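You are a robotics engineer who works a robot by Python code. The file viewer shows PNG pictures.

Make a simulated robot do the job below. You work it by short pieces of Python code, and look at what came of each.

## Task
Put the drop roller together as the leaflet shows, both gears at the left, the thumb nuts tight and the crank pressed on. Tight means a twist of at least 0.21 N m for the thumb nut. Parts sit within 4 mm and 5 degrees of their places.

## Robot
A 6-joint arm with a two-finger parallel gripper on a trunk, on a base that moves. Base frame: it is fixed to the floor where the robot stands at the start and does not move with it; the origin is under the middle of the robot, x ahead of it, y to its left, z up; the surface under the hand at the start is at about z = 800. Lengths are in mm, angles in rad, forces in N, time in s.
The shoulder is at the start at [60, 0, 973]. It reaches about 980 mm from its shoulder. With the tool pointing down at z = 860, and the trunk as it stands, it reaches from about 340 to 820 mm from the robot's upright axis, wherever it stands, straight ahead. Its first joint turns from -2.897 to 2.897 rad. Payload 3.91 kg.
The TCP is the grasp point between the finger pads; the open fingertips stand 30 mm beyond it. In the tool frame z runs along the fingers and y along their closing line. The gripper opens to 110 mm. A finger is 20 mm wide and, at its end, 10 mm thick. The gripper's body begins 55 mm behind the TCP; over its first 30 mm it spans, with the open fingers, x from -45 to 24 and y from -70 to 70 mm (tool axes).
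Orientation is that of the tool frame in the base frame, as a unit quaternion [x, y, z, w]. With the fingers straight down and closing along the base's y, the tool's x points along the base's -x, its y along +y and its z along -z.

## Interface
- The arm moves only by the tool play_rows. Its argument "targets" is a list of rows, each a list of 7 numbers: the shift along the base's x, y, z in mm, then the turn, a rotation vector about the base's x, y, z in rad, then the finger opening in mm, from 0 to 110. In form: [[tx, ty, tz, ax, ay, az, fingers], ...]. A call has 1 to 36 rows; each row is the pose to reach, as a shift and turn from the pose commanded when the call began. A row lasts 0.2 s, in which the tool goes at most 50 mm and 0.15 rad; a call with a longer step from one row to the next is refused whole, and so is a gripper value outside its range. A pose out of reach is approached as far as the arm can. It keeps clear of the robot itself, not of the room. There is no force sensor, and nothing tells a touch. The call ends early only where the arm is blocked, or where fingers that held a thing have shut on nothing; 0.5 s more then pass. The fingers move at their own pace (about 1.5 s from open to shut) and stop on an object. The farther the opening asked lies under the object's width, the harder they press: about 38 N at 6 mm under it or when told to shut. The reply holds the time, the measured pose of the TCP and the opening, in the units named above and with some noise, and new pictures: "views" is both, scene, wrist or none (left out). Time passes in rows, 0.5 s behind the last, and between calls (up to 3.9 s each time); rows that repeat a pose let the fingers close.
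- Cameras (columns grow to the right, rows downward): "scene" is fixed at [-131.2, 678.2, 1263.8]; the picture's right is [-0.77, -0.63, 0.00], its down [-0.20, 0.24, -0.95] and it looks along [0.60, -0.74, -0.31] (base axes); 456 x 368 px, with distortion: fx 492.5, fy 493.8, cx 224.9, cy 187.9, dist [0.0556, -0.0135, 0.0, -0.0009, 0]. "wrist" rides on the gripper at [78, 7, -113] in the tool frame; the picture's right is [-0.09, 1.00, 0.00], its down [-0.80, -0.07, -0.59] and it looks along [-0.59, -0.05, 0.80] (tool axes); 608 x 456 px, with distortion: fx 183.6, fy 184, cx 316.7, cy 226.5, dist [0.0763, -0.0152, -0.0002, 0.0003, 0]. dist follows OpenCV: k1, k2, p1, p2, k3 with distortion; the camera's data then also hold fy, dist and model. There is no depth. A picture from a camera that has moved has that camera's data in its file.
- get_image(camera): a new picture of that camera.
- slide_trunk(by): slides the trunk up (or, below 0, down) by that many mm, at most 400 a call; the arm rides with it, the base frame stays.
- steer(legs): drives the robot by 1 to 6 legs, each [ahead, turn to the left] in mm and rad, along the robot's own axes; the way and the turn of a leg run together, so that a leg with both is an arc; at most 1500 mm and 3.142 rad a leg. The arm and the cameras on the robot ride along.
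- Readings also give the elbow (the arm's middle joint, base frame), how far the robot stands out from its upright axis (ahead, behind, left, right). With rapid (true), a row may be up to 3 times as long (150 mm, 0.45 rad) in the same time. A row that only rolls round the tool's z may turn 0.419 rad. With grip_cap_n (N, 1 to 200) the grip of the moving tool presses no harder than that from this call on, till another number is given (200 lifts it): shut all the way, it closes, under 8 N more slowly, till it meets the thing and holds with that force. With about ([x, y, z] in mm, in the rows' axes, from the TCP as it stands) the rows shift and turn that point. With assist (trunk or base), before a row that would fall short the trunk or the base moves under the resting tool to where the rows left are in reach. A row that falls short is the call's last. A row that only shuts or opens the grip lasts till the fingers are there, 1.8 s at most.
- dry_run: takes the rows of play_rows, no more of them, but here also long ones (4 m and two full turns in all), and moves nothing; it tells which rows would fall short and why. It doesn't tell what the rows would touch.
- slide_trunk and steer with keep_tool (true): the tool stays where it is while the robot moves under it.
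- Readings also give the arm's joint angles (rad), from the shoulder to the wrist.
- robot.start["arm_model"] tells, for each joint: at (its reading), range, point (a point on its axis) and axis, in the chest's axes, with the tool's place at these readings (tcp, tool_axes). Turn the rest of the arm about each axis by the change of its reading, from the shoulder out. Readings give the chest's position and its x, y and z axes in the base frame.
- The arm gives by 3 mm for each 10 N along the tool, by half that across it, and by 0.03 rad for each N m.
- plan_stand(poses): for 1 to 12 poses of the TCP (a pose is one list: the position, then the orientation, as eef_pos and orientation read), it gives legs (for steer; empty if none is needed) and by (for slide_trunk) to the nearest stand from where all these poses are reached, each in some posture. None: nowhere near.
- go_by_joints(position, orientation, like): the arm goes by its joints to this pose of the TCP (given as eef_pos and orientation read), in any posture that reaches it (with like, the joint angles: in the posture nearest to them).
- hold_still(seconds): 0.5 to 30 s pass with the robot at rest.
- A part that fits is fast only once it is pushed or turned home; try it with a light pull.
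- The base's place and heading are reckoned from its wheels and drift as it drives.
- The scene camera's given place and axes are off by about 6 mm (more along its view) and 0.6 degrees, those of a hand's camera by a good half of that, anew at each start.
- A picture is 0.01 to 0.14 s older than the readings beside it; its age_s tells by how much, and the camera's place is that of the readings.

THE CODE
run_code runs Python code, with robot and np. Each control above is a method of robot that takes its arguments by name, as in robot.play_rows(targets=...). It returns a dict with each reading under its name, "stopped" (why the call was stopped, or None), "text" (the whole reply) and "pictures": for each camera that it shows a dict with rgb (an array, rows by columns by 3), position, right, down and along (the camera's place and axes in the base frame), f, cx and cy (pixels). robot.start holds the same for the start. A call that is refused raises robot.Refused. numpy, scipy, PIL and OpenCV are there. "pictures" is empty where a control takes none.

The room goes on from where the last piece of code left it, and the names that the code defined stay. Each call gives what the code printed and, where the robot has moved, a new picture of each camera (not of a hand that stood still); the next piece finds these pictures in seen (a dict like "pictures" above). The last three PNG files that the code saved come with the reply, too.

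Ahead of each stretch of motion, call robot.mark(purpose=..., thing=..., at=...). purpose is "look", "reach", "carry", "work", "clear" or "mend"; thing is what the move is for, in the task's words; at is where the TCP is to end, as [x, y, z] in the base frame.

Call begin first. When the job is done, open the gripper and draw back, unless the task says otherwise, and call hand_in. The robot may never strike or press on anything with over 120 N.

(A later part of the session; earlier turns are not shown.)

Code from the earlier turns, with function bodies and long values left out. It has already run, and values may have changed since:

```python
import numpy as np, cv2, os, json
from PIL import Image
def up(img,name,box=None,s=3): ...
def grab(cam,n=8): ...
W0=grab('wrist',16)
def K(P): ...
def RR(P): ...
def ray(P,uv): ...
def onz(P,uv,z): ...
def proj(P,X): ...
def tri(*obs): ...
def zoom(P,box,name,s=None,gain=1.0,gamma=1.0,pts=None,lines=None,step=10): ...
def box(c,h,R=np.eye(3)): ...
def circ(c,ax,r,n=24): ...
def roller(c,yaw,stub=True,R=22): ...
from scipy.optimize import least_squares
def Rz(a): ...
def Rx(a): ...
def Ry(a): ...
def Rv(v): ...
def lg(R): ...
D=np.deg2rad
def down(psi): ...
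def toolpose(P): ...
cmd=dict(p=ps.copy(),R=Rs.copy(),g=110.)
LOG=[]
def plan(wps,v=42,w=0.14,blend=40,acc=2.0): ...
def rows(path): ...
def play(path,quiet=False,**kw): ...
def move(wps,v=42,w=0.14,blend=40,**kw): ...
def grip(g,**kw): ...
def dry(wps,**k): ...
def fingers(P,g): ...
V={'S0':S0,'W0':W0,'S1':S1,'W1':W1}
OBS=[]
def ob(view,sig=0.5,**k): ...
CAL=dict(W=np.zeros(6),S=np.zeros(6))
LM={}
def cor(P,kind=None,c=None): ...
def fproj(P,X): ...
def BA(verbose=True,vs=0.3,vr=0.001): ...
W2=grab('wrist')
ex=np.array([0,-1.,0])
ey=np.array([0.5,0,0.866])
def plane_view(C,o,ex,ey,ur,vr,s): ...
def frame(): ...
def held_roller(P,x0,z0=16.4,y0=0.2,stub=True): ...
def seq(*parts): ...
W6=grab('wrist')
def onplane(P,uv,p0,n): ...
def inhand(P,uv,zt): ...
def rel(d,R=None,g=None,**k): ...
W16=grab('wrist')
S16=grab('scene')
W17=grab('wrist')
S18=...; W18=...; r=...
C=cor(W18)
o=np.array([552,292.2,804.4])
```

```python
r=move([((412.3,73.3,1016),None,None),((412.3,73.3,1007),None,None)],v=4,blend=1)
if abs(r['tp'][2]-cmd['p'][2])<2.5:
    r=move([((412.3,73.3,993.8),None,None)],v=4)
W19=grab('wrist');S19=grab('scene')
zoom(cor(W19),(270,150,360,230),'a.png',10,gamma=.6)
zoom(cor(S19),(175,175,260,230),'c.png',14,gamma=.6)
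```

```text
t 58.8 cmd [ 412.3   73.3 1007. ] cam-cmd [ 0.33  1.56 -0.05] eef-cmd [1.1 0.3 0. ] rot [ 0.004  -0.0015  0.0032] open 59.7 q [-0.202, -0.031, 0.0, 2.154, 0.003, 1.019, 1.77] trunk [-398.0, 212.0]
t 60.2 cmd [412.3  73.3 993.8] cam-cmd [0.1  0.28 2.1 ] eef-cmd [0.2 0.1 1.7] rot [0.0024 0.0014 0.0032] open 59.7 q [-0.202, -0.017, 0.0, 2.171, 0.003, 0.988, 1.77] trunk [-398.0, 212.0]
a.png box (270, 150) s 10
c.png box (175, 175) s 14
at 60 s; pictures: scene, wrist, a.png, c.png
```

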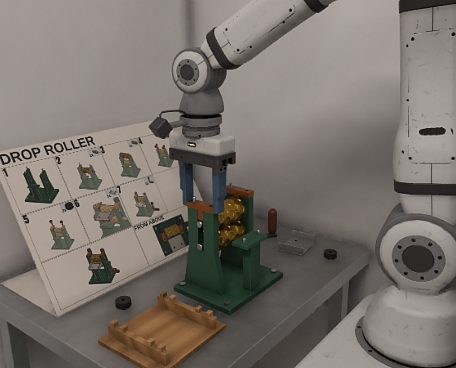

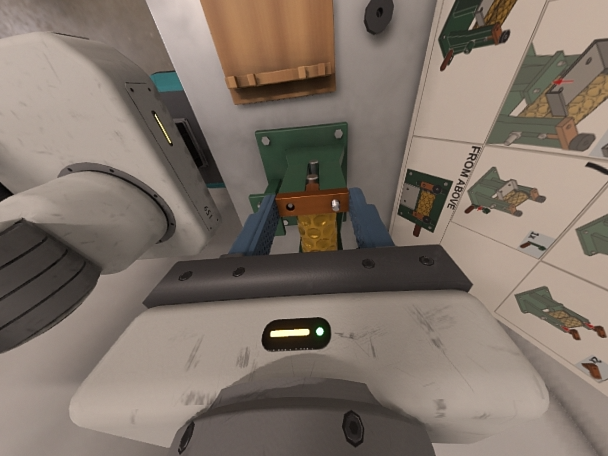

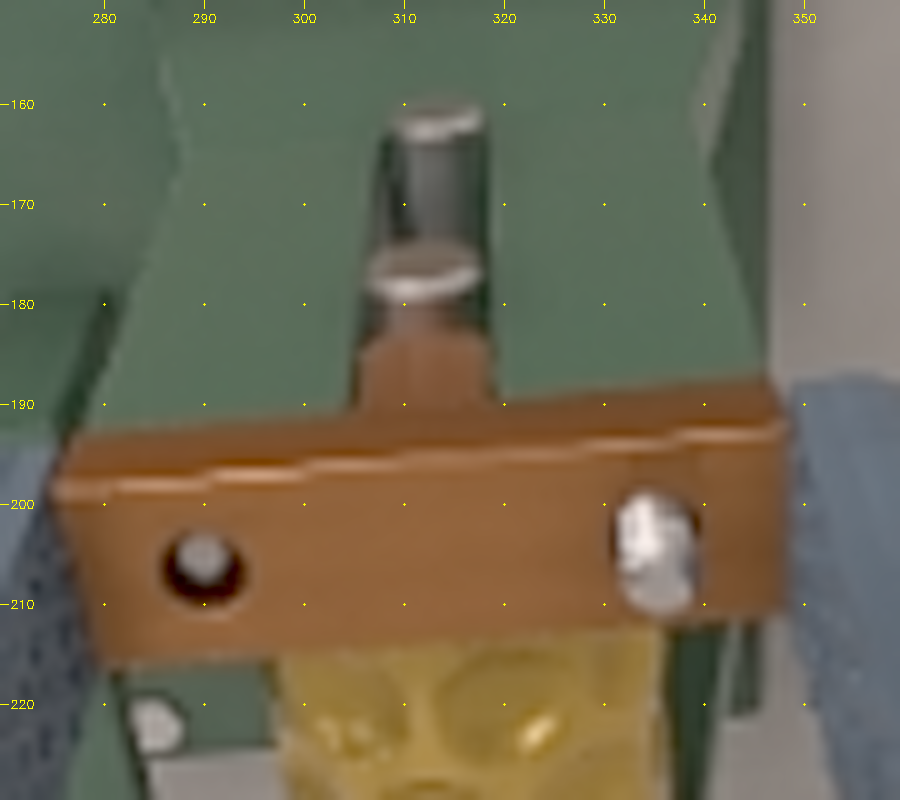

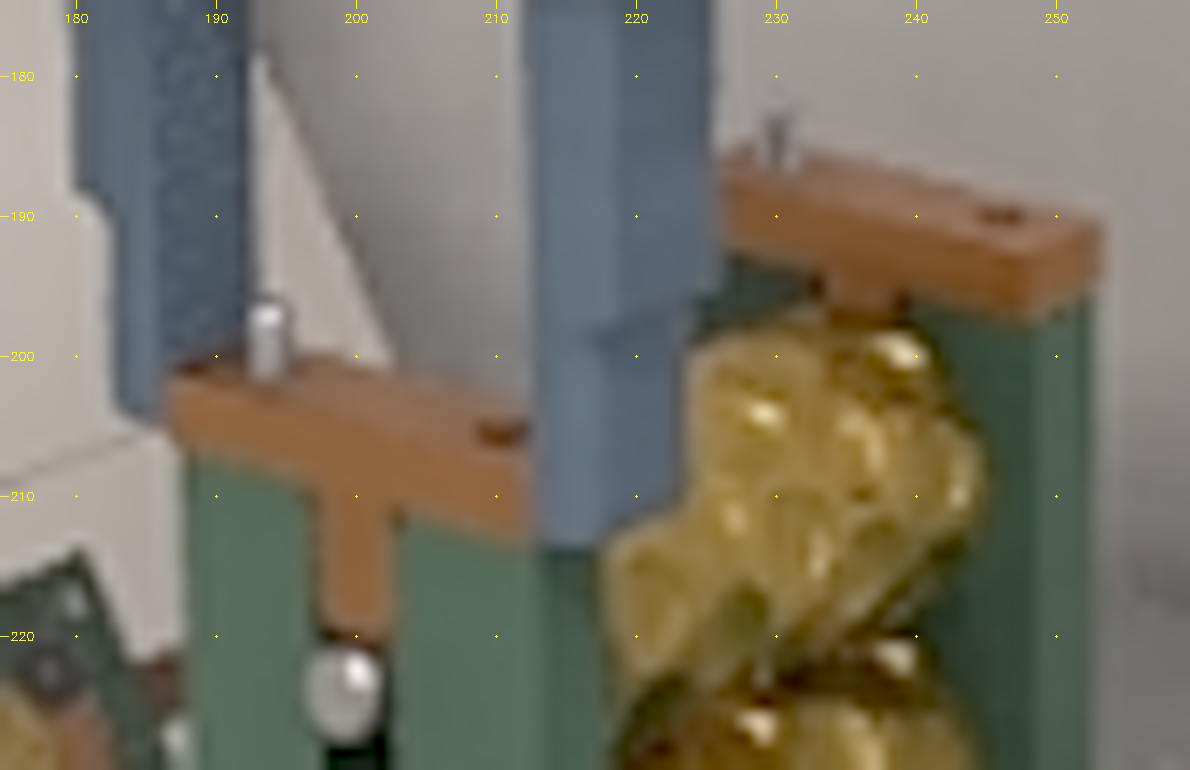

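```python
OBS[:]=[o for o in OBS if not(o[0]=='W18' and o[1]=='nut1')]
BA(False,vs=0.6,vr=0.0015)
print({k:LM[k].round(1).tolist() for k in['nut1','nut2','studL','studR','tpinL','tpinR','trayholeR','cornFL','cradleFL']})
def topview(P,c,z,h=20,s=12,gamma=.6,grid=5):
    a=plane_view(cor(P),(c[0],c[1],z),np.array([0,-1.,0]),np.array([1.,0,0]),(-h,h),(-h,h),s)
    a=(255*np.clip(a/255,0,1)**gamma).astype(np.uint8).copy()
    for i in np.arange(-(h//grid)*grid,h+1,grid):
        for j in np.arange(-(h//grid)*grid,h+1,grid): cv2.circle(a,(int((i+h)*s),int((j+h)*s)),2 if i==0 and j==0 else 1,(255,255,0),-1)
    return a   # up = +x, left = +y
n1=LM['nut1'];n2=LM['nut2']
Image.fromarray(np.vstack([np.hstack([topview(P,n1,n1[2]) for P in(W2,W6)]),np.hstack([topview(W19,n1,n1[2]),topview(W0,n2,n1[2])])])).save('a.png')
def nutlines(c,zt): return [circ((c[0],c[1],zt-d),(0,0,1),r) for d,r in[(0,14),(0,3),(11,14),(17,8)]]
zoom(cor(S19),(105,285,145,320),'b.png',20,gamma=.6,lines=nutlines(n1,n1[2]))
zoom(cor(S19),(105,285,145,320),'c.png',20,gamma=.6)
```

```text
W [ 3.4228e+00 -6.4170e-01  7.8100e-01  5.4000e-03  7.0000e-04 -1.5000e-03] +- [0.3094 0.3738 0.6198 0.0017 0.0016 0.0014] 
S [-4.2931e+00 -2.8273e+00 -2.0358e+00  2.8000e-03 -4.8000e-03 -1.5000e-02] fg [-0.47  0.62 -0.  ] cost 32.4 201
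{'nut1': [492.7, 201.6, 814.6], 'nut2': [295.4, -191.7, 814.4], 'studL': [432.2, 75.6, 981.8], 'studR': [431.6, -28.9, 982.1], 'tpinL': [344.7, 45.4, 914.7], 'tpinR': [344.9, 1.6, 914.6], 'trayholeR': [394.3, -218.8, 803.0], 'cornFL': [328.8, 106.9, 807.8], 'cradleFL': [306.7, 290.3, 804.8]}
b.png box (105, 285) s 20
c.png box (105, 285) s 20
at 60 s; pictures: a.png, b.png, c.png
```

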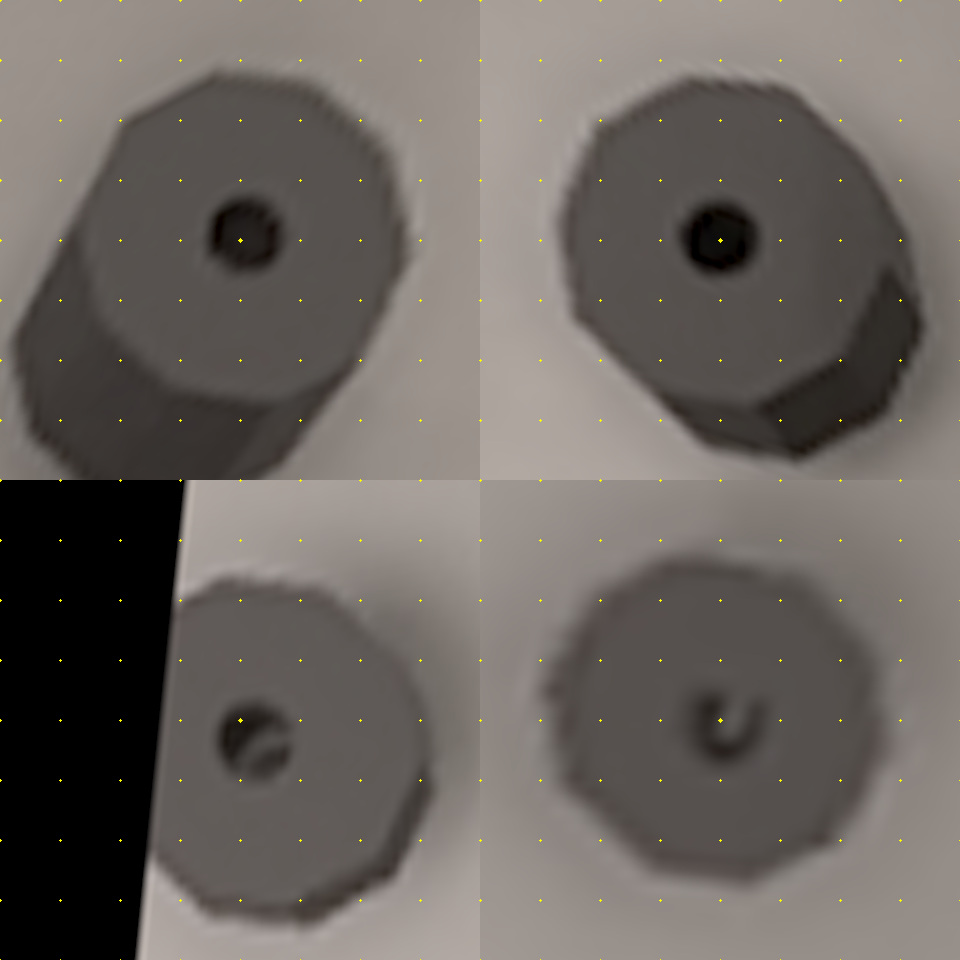

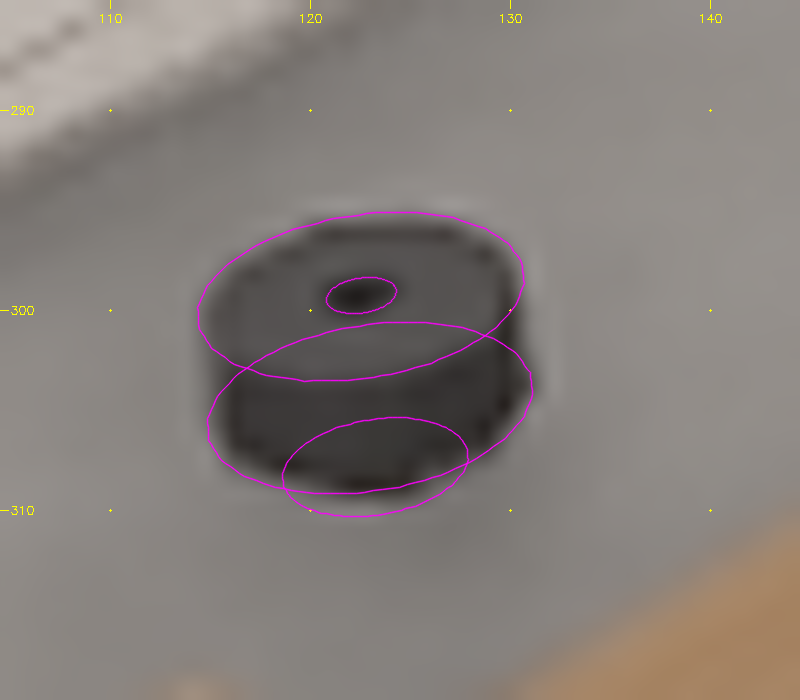

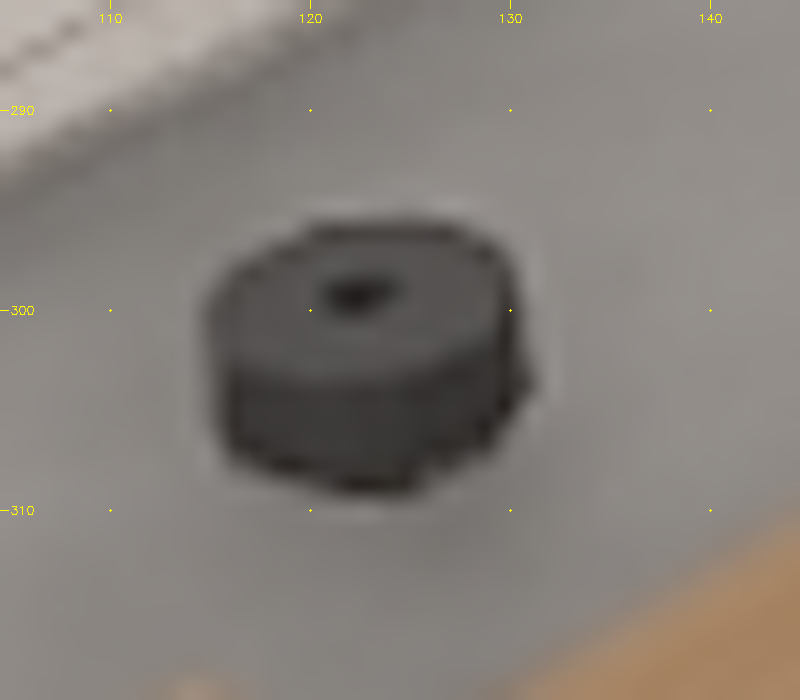

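```python
def regress(key='cp'):
    A=np.vstack([np.hstack([r['tR'][:2,:2],np.eye(2)]) for r in LOG]);b=np.concatenate([(r['tp']-r[key])[:2] for r in LOG])
    x=np.linalg.lstsq(A,b,rcond=None)[0];print(key,x.round(2),(A@x-b).std().round(2))
regress();regress('eef_pos')
robot.mark(purpose='clear',thing='second cap',at=[412.3,73.3,1025])
r=play(seq(72,[((412.3,73.3,1025),None,None)]))
robot.mark(purpose='reach',thing='thumb nut',at=[492.3,201.5,833])
r=play(seq(dict(wps=[((470,190,1020),down(-15),55),((492.3,201.5,880),down(47.5),42)],blend=60),dict(wps=[((492.3,201.5,833.5),None,None)],v=18)))
W20=grab('wrist');S20=grab('scene');V['W20']=W20
zoom(cor(W20),(260,165,370,245),'a.png',10,gamma=.6,lines=nutlines(n1,n1[2]))
zoom(cor(S20),(95,260,155,320),'c.png',14,gamma=.6)
```

```text
cp [ 0.91 -0.19  0.8   0.49] 0.78
eef_pos [ 0.78 -0.13  0.47  0.75] 0.69
t 61.8 cmd [ 412.3   73.3 1025. ] cam-cmd [-0.48  0.96  1.11] eef-cmd [-0.9 -1.9 -0.2] rot [0.0022 0.0018 0.0027] open 71.4 q [-0.202, -0.054, 0.0, 2.122, 0.003, 1.073, 1.768] trunk [-398.0, 212.0]
t 67.2 cmd [492.3 201.5 833.5] cam-cmd [ 0.65 -1.71 -0.66] eef-cmd [1.1 1.1 0.4] rot [0.0018 0.0023 0.0009] open 42.7 q [-0.435, 0.487, 0.0, 1.995, 0.002, 0.66, -0.396] trunk [-398.0, 212.0]
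a.png box (260, 165) s 10
c.png box (95, 260) s 14
at 67 s; pictures: scene, wrist, a.png, c.png
```

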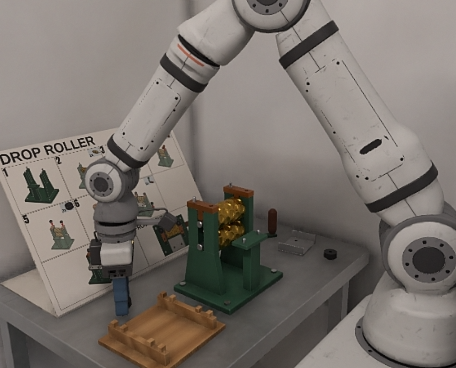

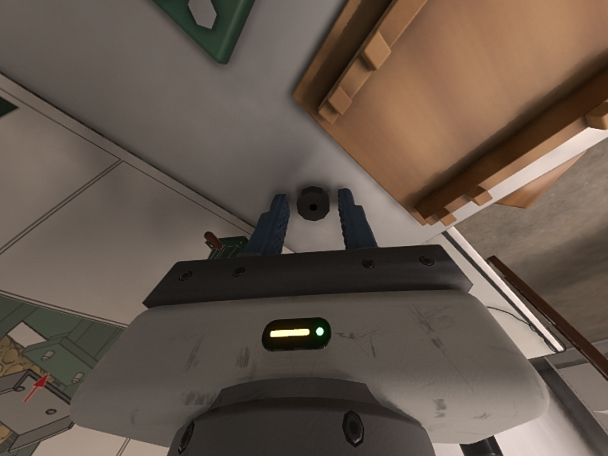

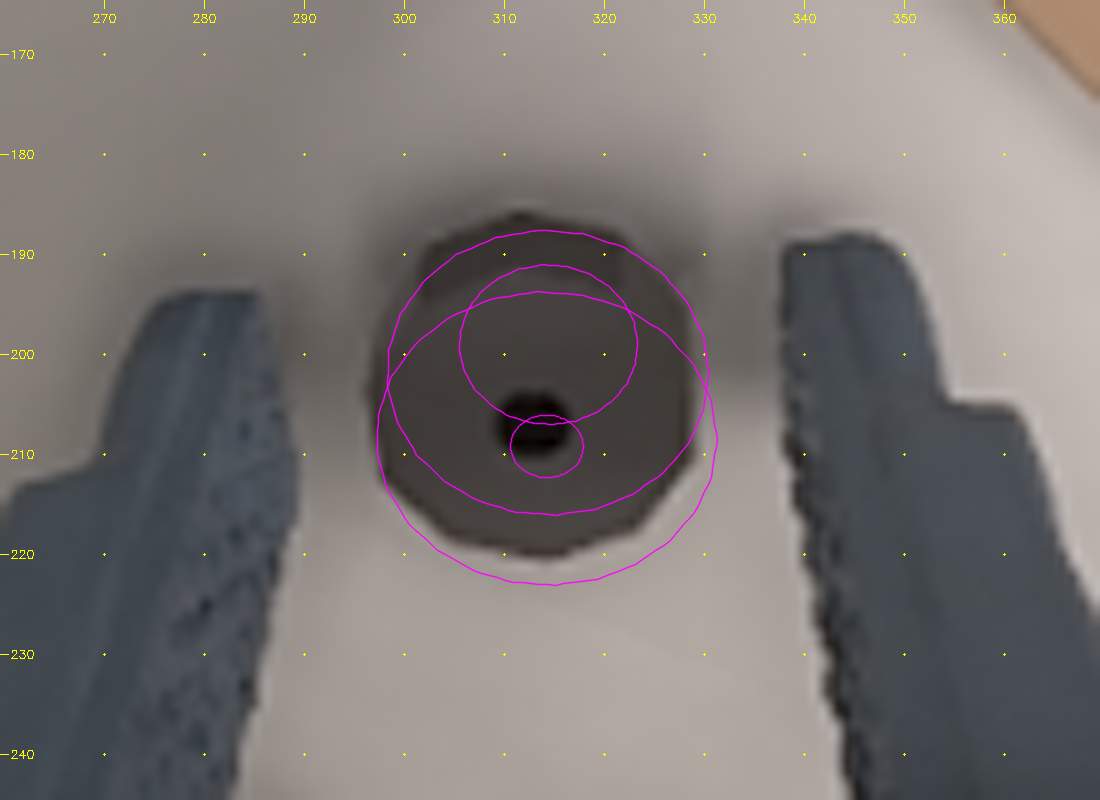

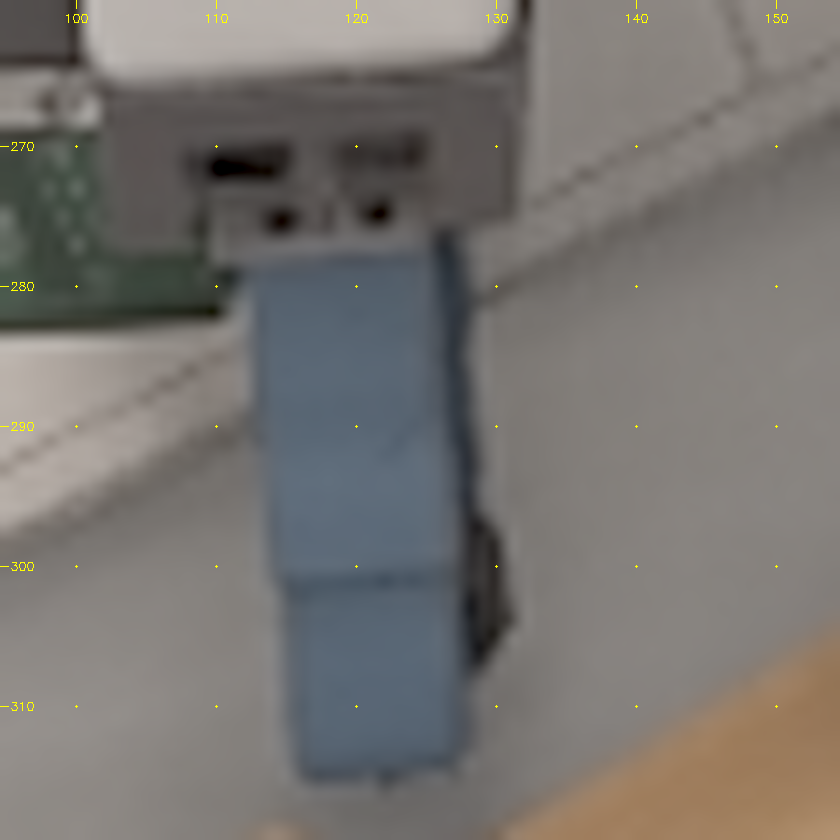

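```python
X,t=inhand(W20,(312.8,207.1),19);print(t)
d=cmd['R']@np.array([t[0]+0.7,t[1]-0.1,0]);print(d)
assert np.linalg.norm(d)<3
r=play([(cmd['p']+d,cmd['R'],42),(cmd['p']+d,cmd['R'],42),(cmd['p']+d,cmd['R'],0)][::2],grip_cap_n=25)
W21=grab('wrist')
if 24<r['opening']<29:
    robot.mark(purpose='carry',thing='thumb nut',at=[432,75.5,1012])
    p=cmd['p']
    r=play(seq(dict(wps=[((p[0],p[1],875),None,None),((485,190,1020),down(100),None),((431.4,75.1,1050),down(168),None),((431.4,75.1,1022),down(172),None)],blend=40)))
    W22=grab('wrist');S22=grab('scene');V['W22']=W22
    zoom(cor(W21),(280,175,350,235),'a.png',8,gamma=.6)
    zoom(cor(W22),(260,130,400,255),'b.png',8,gamma=.6,lines=frame())
    zoom(cor(S22),(170,165,235,225),'c.png',14,gamma=.6)
```

```text
[ 0.42561831  0.40759948 19.        ]
[-0.98724284 -0.62208167  0.        ]
t 68.5 cmd [491.3 200.9 833.5] cam-cmd [-0.64 -1.37  0.21] eef-cmd [-0.9 -1.2  1.4] rot [-0.0003  0.0025  0.0018] open 25.1 q [-0.436, 0.485, 0.0, 2.0, 0.002, 0.658, -0.396] trunk [-398.0, 212.0]
t 72.8 cmd [ 431.4   75.1 1022. ] cam-cmd [2.3  0.31 1.03] eef-cmd [-0.7 -0.1  0.1] rot [-0.0017  0.0051  0.0017] open 25.1 q [-0.197, -0.002, 0.0, 2.075, 0.0, 1.072, -2.806] trunk [-398.0, 212.0]
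a.png box (280, 175) s 8
b.png box (260, 130) s 8
c.png box (170, 165) s 14
at 73 s; pictures: scene, wrist, a.png, b.png, c.png
```

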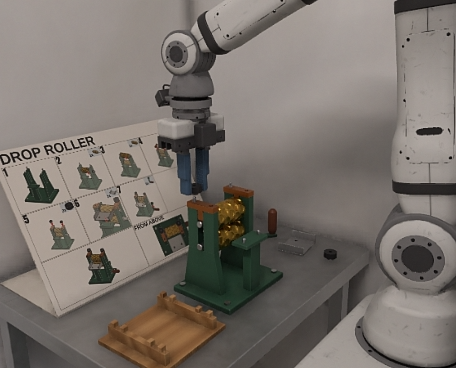

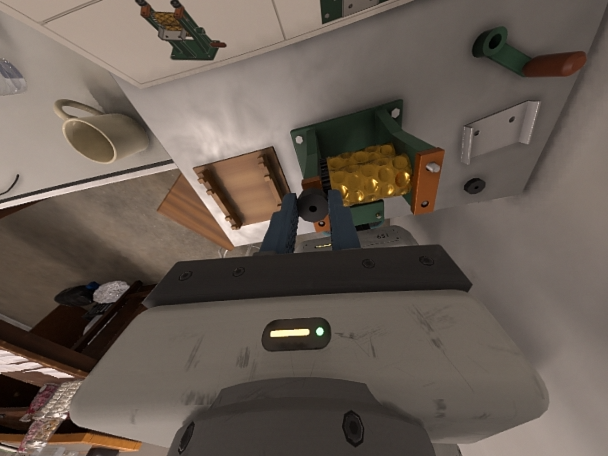

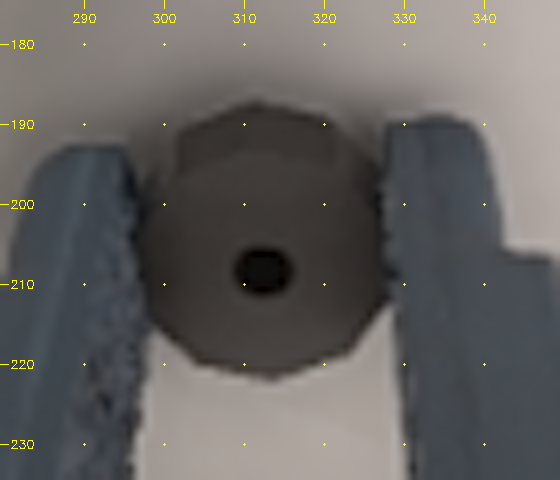

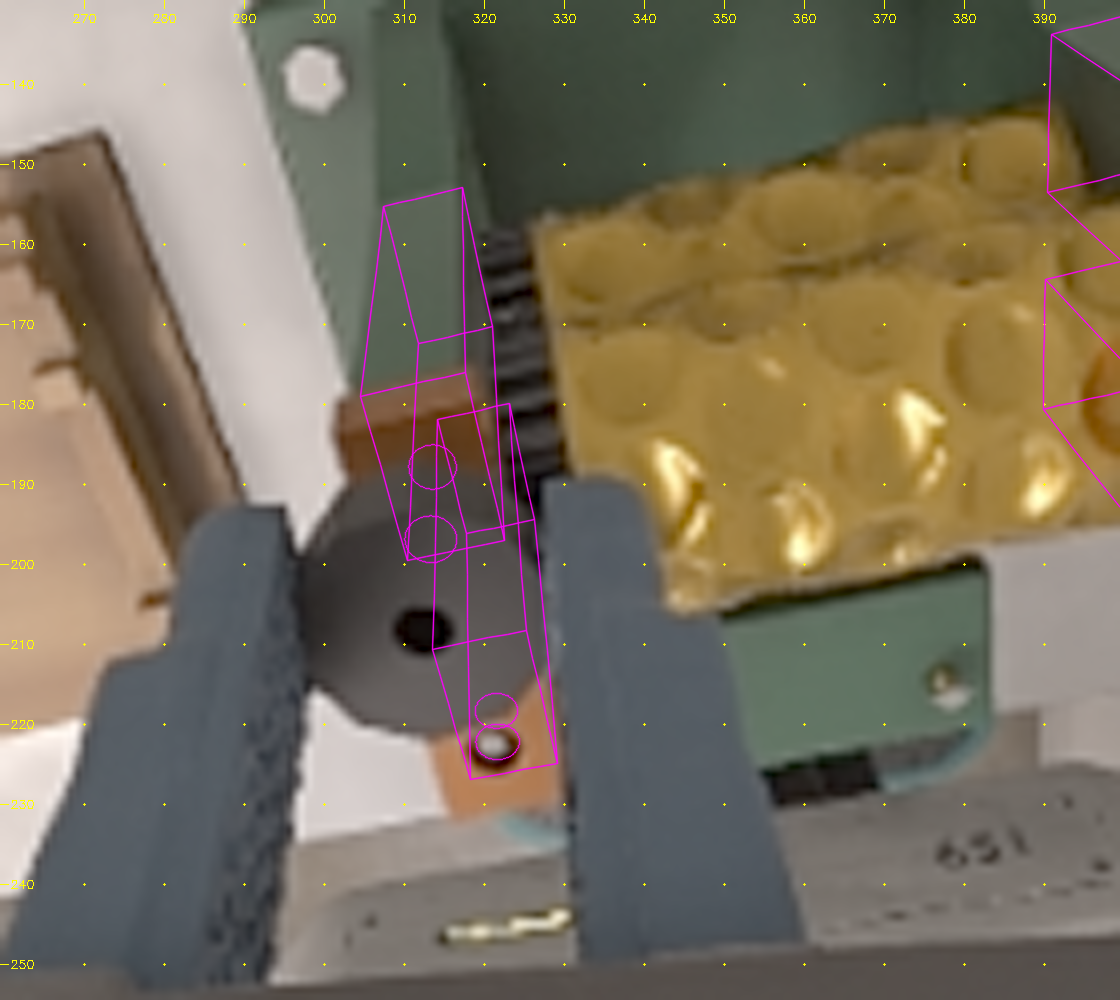

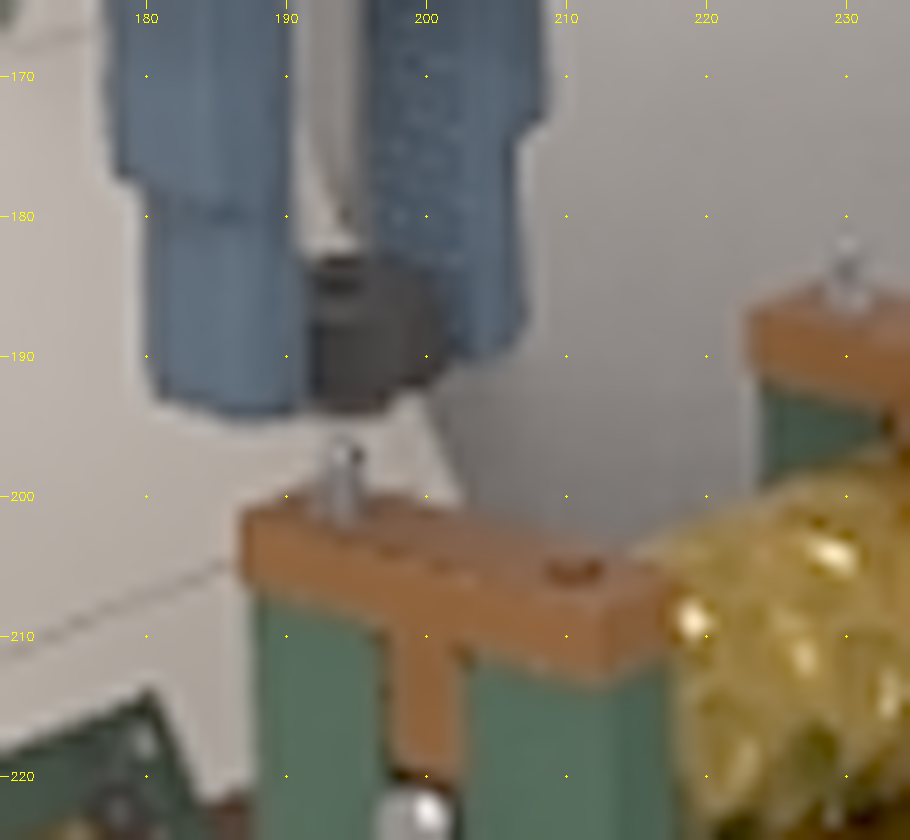

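```python
def resect(P,marks,sig=0.35,vs=0.9,vr=0.002):
    X=np.array([LM[k] for k in marks]);U=np.array(list(marks.values()),float)
    f=lambda x:np.r_[((fproj(cor(P,'W',CAL['W']+x),X)-U)/sig).ravel(),x[:3]/vs,x[3:]/vr]
    s=least_squares(f,np.zeros(6),x_scale=[1,1,1,.002,.002,.002]);print('res',(s.fun[:-6]*sig).round(1),'d',s.x.round(4))
    return cor(P,'W',s.x)   # a 'raw' view with corrected pose
zoom(cor(W22),(375,90,460,225),'a.png',8,gamma=.6,pts=[LM[k] for k in['studR','pinR','boltBR','tpinR']])
zoom(cor(W22),(450,15,600,205),'b.png',6,gamma=.6)
```

```text
a.png box (375, 90) s 8
b.png box (450, 15) s 6
at 73 s; pictures: a.png, b.png
```

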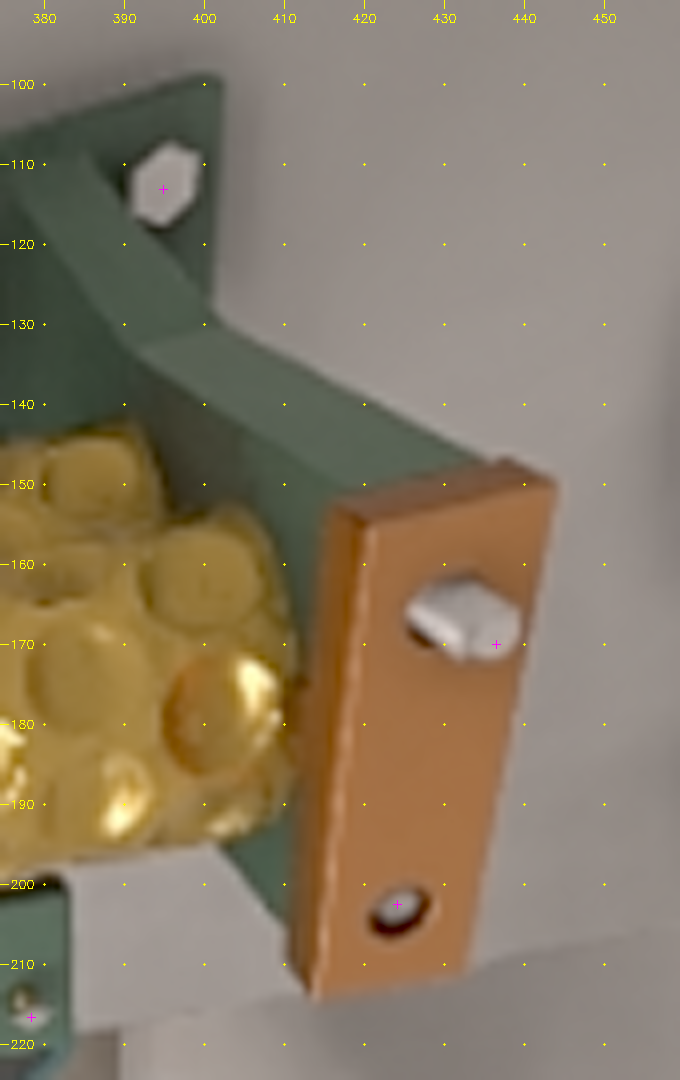

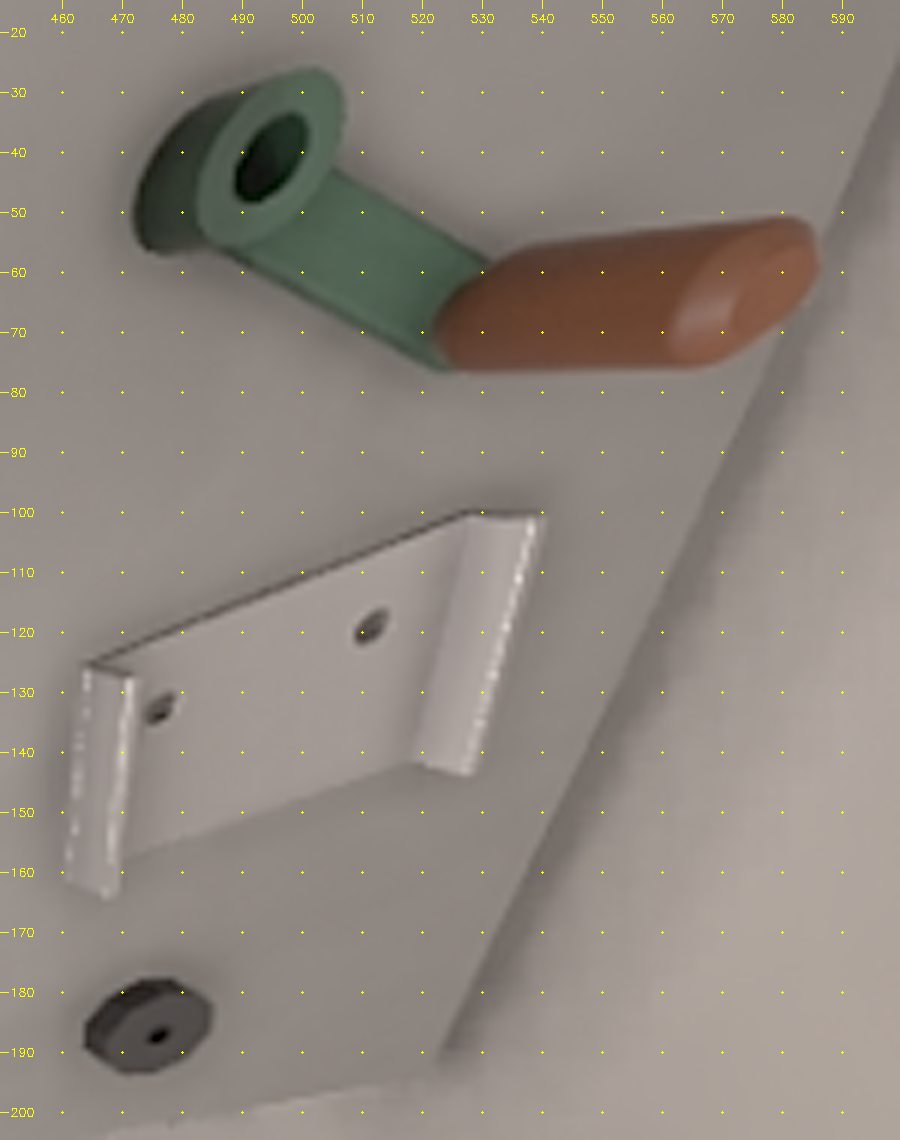

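```python
mk=dict(boltBL=(298.8,139.3),boltBR=(395.1,112.5),studR=(436.3,168.6),pinR=(424.4,202.3),pinL=(321.1,222.4),tpinR=(378.5,216.4))
ob('W22',**mk,nut2=(475.9,187.2),trayholeR=(511.6,119),trayholeL=(476.3,132.7),hub=(495,40.9),tLfar=(471.5,127.2),tRfar=(539,100.8),tLnear=(468,164.3),tRnear=(527.7,143.7))
ob('W0',trayholeL=(291.1,120.7),hub=(306.2,172.2),tLfar=(300.3,129.3),tLnear=(291.7,95.5),tRfar=(266.5,139.5),tRnear=(254.3,107.3))
ob('W9',hub=(352.5,61.3))
ob('S0',tLfar=(277.7,242),tLnear=(303,247.7),tRfar=(292,229.8),tRnear=(315.5,234.3))
BA(False,vs=0.8,vr=0.002)
print({k:LM[k].round(1).tolist() for k in['nut2','studL','studR','pinL','pinR','hub','trayholeR','trayholeL','tLfar','tLnear','tRfar','tRnear']})
Q=resect(W22,mk);print(toolpose(Q)[0],inhand(Q,(312.4,208.3),19.3))
print(tri((cor(Q),(312.4,208.3)),(cor(S22),(193.7,184.9))))
```

```text
W [ 3.4404e+00 -5.4990e-01  8.1710e-01  4.8000e-03  9.0000e-04 -1.7000e-03] +- [0.2913 0.3708 0.638  0.0016 0.0016 0.0015] 
S [-3.3768 -3.5535 -1.668   0.0036 -0.0037 -0.015 ] fg [-0.48  0.62 -0.  ] cost 33.6 233
{'nut2': [295.2, -191.4, 814.7], 'studL': [432.2, 75.6, 981.8], 'studR': [432.0, -28.7, 981.5], 'pinL': [393.8, 75.7, 970.9], 'pinR': [394.0, -28.7, 971.0], 'hub': [493.1, -156.3, 818.7], 'trayholeR': [394.4, -219.0, 802.7], 'trayholeL': [387.2, -175.6, 802.3], 'tLfar': [402.4, -156.5, 817.6], 'tLnear': [345.2, -165.2, 818.1], 'tRfar': [414.4, -232.9, 817.7], 'tRnear': [357.4, -241.0, 818.9]}
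res [-0.1 -0.  -0.1  0.   0.   0.2 -0.  -0.1  0.2 -0.2 -0.   0.1] d [ 2.303e-01  2.174e-01  5.108e-01  2.000e-04  5.000e-04 -3.000e-04]
[ 433.17221908   75.36051312 1022.76635669] (array([ 432.2286418 ,   75.52579599, 1003.47077225]), array([-0.86116254, -0.07506105, 19.3       ]))
(array([ 431.9,   75.4, 1003.2]), [0.3, 0.3])
at 73 s; pictures: none, as the robot has not moved
```

```python
def shift(A,B,bx,init=(0,0)):
    x0,y0,x1,y1=bx;g=lambda P:cv2.GaussianBlur((P['rgbf'] if 'rgbf' in P else P['rgb'].astype(np.float32)).mean(2),(0,0),0.7)
    a=g(A)[y0:y1,x0:x1];b=g(B)
    m=cv2.matchTemplate(b,a,cv2.TM_CCOEFF_NORMED);_,mx,_,loc=cv2.minMaxLoc(m)
    Wm=np.float32([[1,0,loc[0]],[0,1,loc[1]]])
    cc,Wm=cv2.findTransformECC(a,b,Wm,cv2.MOTION_TRANSLATION,(3,100,1e-6),None,1)
    return np.array([Wm[0,2]-x0,Wm[1,2]-y0,cc]).round(3)
r=move([((431.5,75.2,1012),None,None)],v=3)
W23=grab('wrist');S23=grab('scene')
wj=np.array([432,115,1227.]);k=(proj(cor(S22),wj-[0,0,1])-proj(cor(S22),wj))[0];print(k)
s=shift(S22,S23,(162,32,192,70));print(s,s[1]/k[1])
print('nut in hand',shift(W22,W23,(300,200,326,217)))
zoom(cor(W23),(280,175,350,235),'a.png',10,gamma=.6)
zoom(cor(S23),(170,165,235,225),'c.png',14,gamma=.6)
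```

```text
t 74.2 cmd [ 431.5   75.2 1012. ] cam-cmd [ 1.03 -0.79  0.07] eef-cmd [ 0.6 -0.3  1. ] rot [-0.0049  0.0025 -0.0005] open 25.1 q [-0.199, 0.009, 0.0, 2.093, -0.002, 1.044, -2.801] trunk [-398.0, 212.0]
[0.03274066 0.67554249]
[0.305 6.477 0.996] 9.587849935309817
nut in hand [-0.023 -0.49   0.997]
a.png box (280, 175) s 10
c.png box (170, 165) s 14
at 74 s; pictures: scene, wrist, a.png, c.png
```

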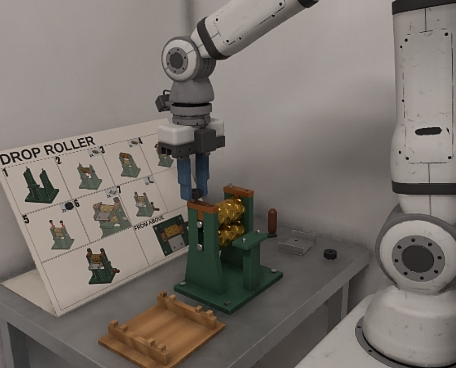

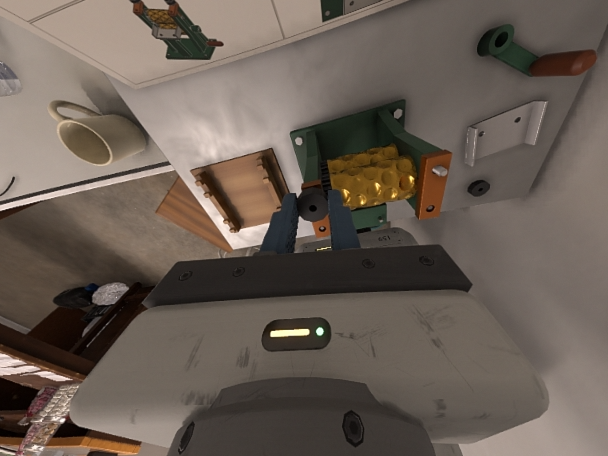

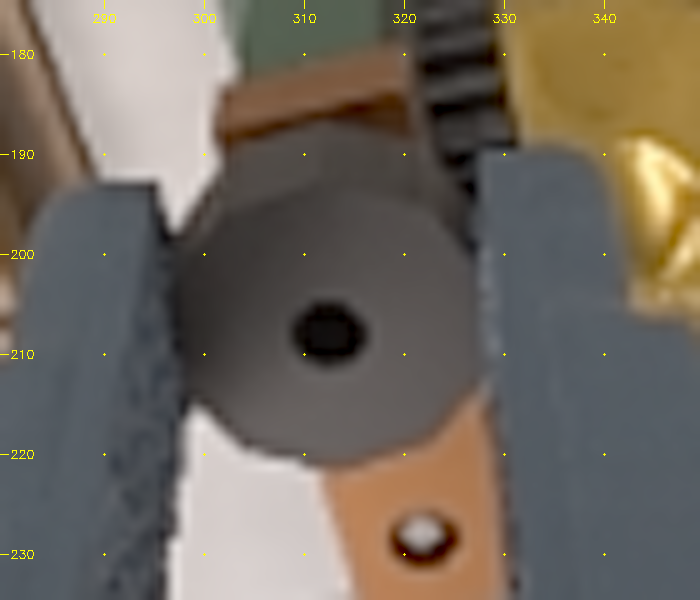

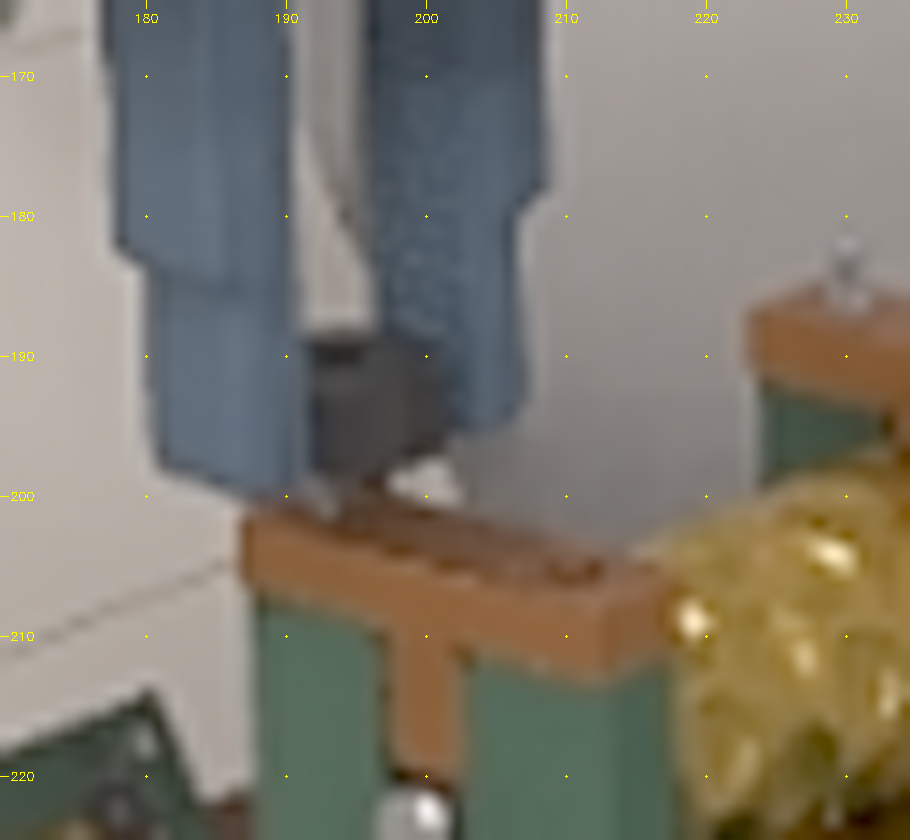

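```python
r=move([((431.5,75.2,1009),None,None)],v=3)
W24=grab('wrist');S24=grab('scene')
s=shift(S22,S24,(162,32,192,70));print(s,s[1]/k[1])
print('nut in hand',shift(W22,W24,(305,202,320,214)),shift(W22,W23,(305,202,320,214)))
print('finger',shift(S22,S23,(176,150,210,183)),shift(S22,S24,(176,150,210,183)),(proj(cor(S22),[432,75,1019])-proj(cor(S22),[432,75,1020])))
zoom(cor(W24),(280,175,350,235),'a.png',10,gamma=.6)
zoom(cor(S24),(170,165,235,225),'c.png',14,gamma=.6)
```

```text
t 74.9 cmd [ 431.5   75.2 1009. ] cam-cmd [ 0.97 -0.86  3.03] eef-cmd [ 0.6 -0.3  4. ] rot [-0.0037  0.003  -0.0004] open 25.1 q [-0.199, 0.01, 0.0, 2.091, 0.0, 1.044, -2.801] trunk [-398.0, 212.0]
[0.295 6.468 0.996] 9.574527309183864
nut in hand [-0.08  -0.38   0.997] [-0.062 -0.443  0.997]
finger [0.143 5.277 0.978] [0.135 5.245 0.978] [[0.01909194 0.54997025]]
a.png box (280, 175) s 10
c.png box (170, 165) s 14
at 75 s; pictures: scene, wrist, a.png, c.png
```

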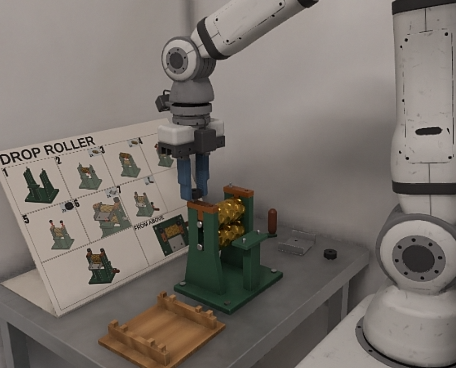

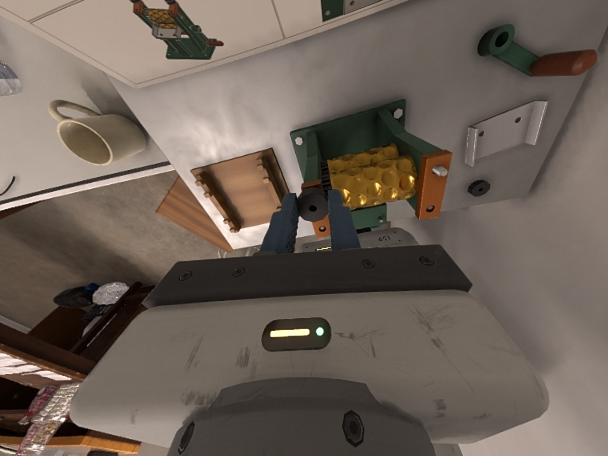

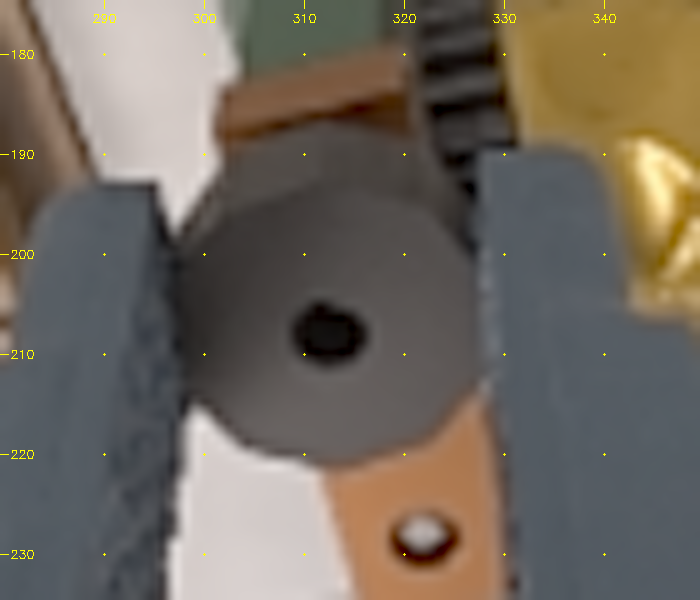

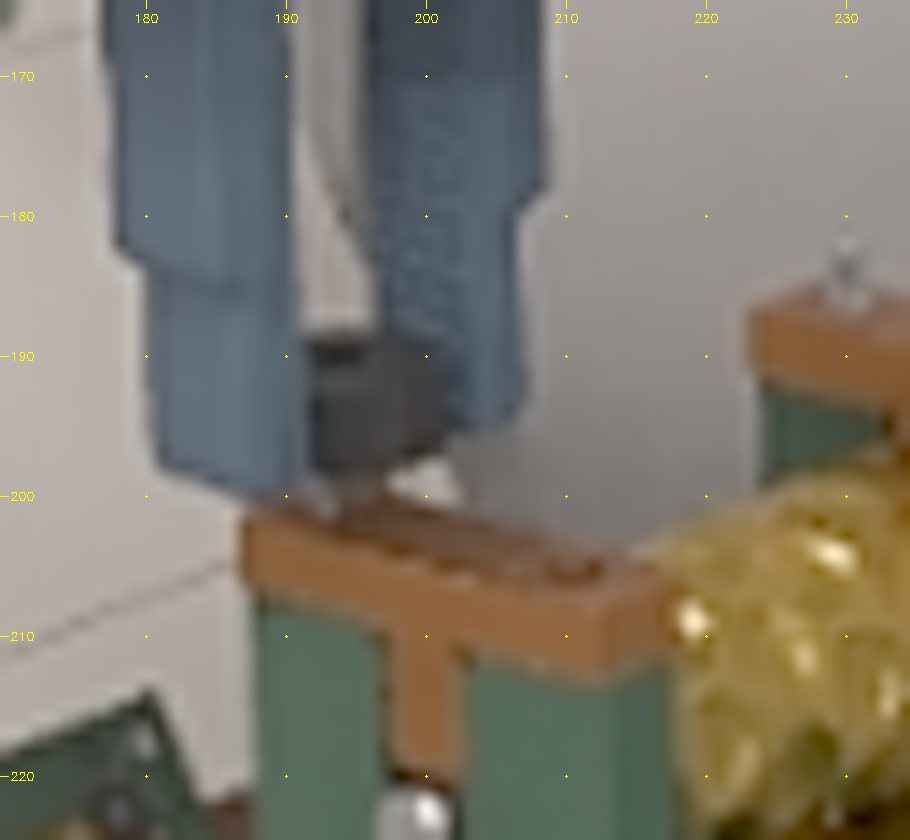

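```python
def roll(deg,w=0.38,pre=None,post=None,**kw):
    a=D(deg);n=int(np.ceil(abs(a)/w))
    while True:
        k=np.arange(n)+.5;vv=np.minimum(1,np.minimum(k,n-k)/1.5)
        if vv.sum()*w>=abs(a):break
        n+=1
    ts=np.cumsum(vv)/vv.sum()*a
    T=[]
    if pre is not None: cmd['g']=float(pre);T.append([0,0,0,0,0,0,cmd['g']])
    T+=[[0,0,0,0,0,float(t),cmd['g']] for t in ts]
    if post is not None: cmd['g']=float(post);T.append([0,0,0,0,0,float(a),cmd['g']])
    r=robot.play_rows(targets=T,views='wrist',**kw);cmd['R']=Rz(a)@cmd['R']
    p,R=toolpose(r['pictures']['wrist']);r['tp']=p;r['tR']=R;r['cp']=cmd['p'].copy();r['cR']=cmd['R'].copy();LOG.append(r)
    print('t',r['t'],'cmd',cmd['p'].round(1),'cam-cmd',(p-cmd['p']).round(2),'eef-cmd',(r['eef_pos']-cmd['p']).round(1),'rot',lg(R@cmd['R'].T).round(4),'open',r['opening'],'q',r['joint angles'],r['stopped'])
    return r
robot.mark(purpose='work',thing='thumb nut',at=[431.5,75.2,1009])
r=roll(-324)
W25=grab('wrist');S25=grab('scene')
s=shift(S22,S25,(162,32,192,70));print(s,s[1]/k[1])
zoom(cor(W25),(280,175,350,235),'a.png',10,gamma=.6)
zoom(cor(S25),(170,165,235,225),'c.png',14,gamma=.6)
```

```text
t 78.7 cmd [ 431.5   75.2 1009. ] cam-cmd [1.63 1.06 2.81] eef-cmd [0.4 0.6 3.4] rot [-0.0034 -0.0008  0.0046] open 25.1 q [-0.201, 0.009, 0.0, 2.094, -0.002, 1.037, 2.85] None
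[0.638 7.163 0.996] 10.603330104465682
a.png box (280, 175) s 10
c.png box (170, 165) s 14
at 79 s; pictures: scene, wrist, a.png, c.png
```

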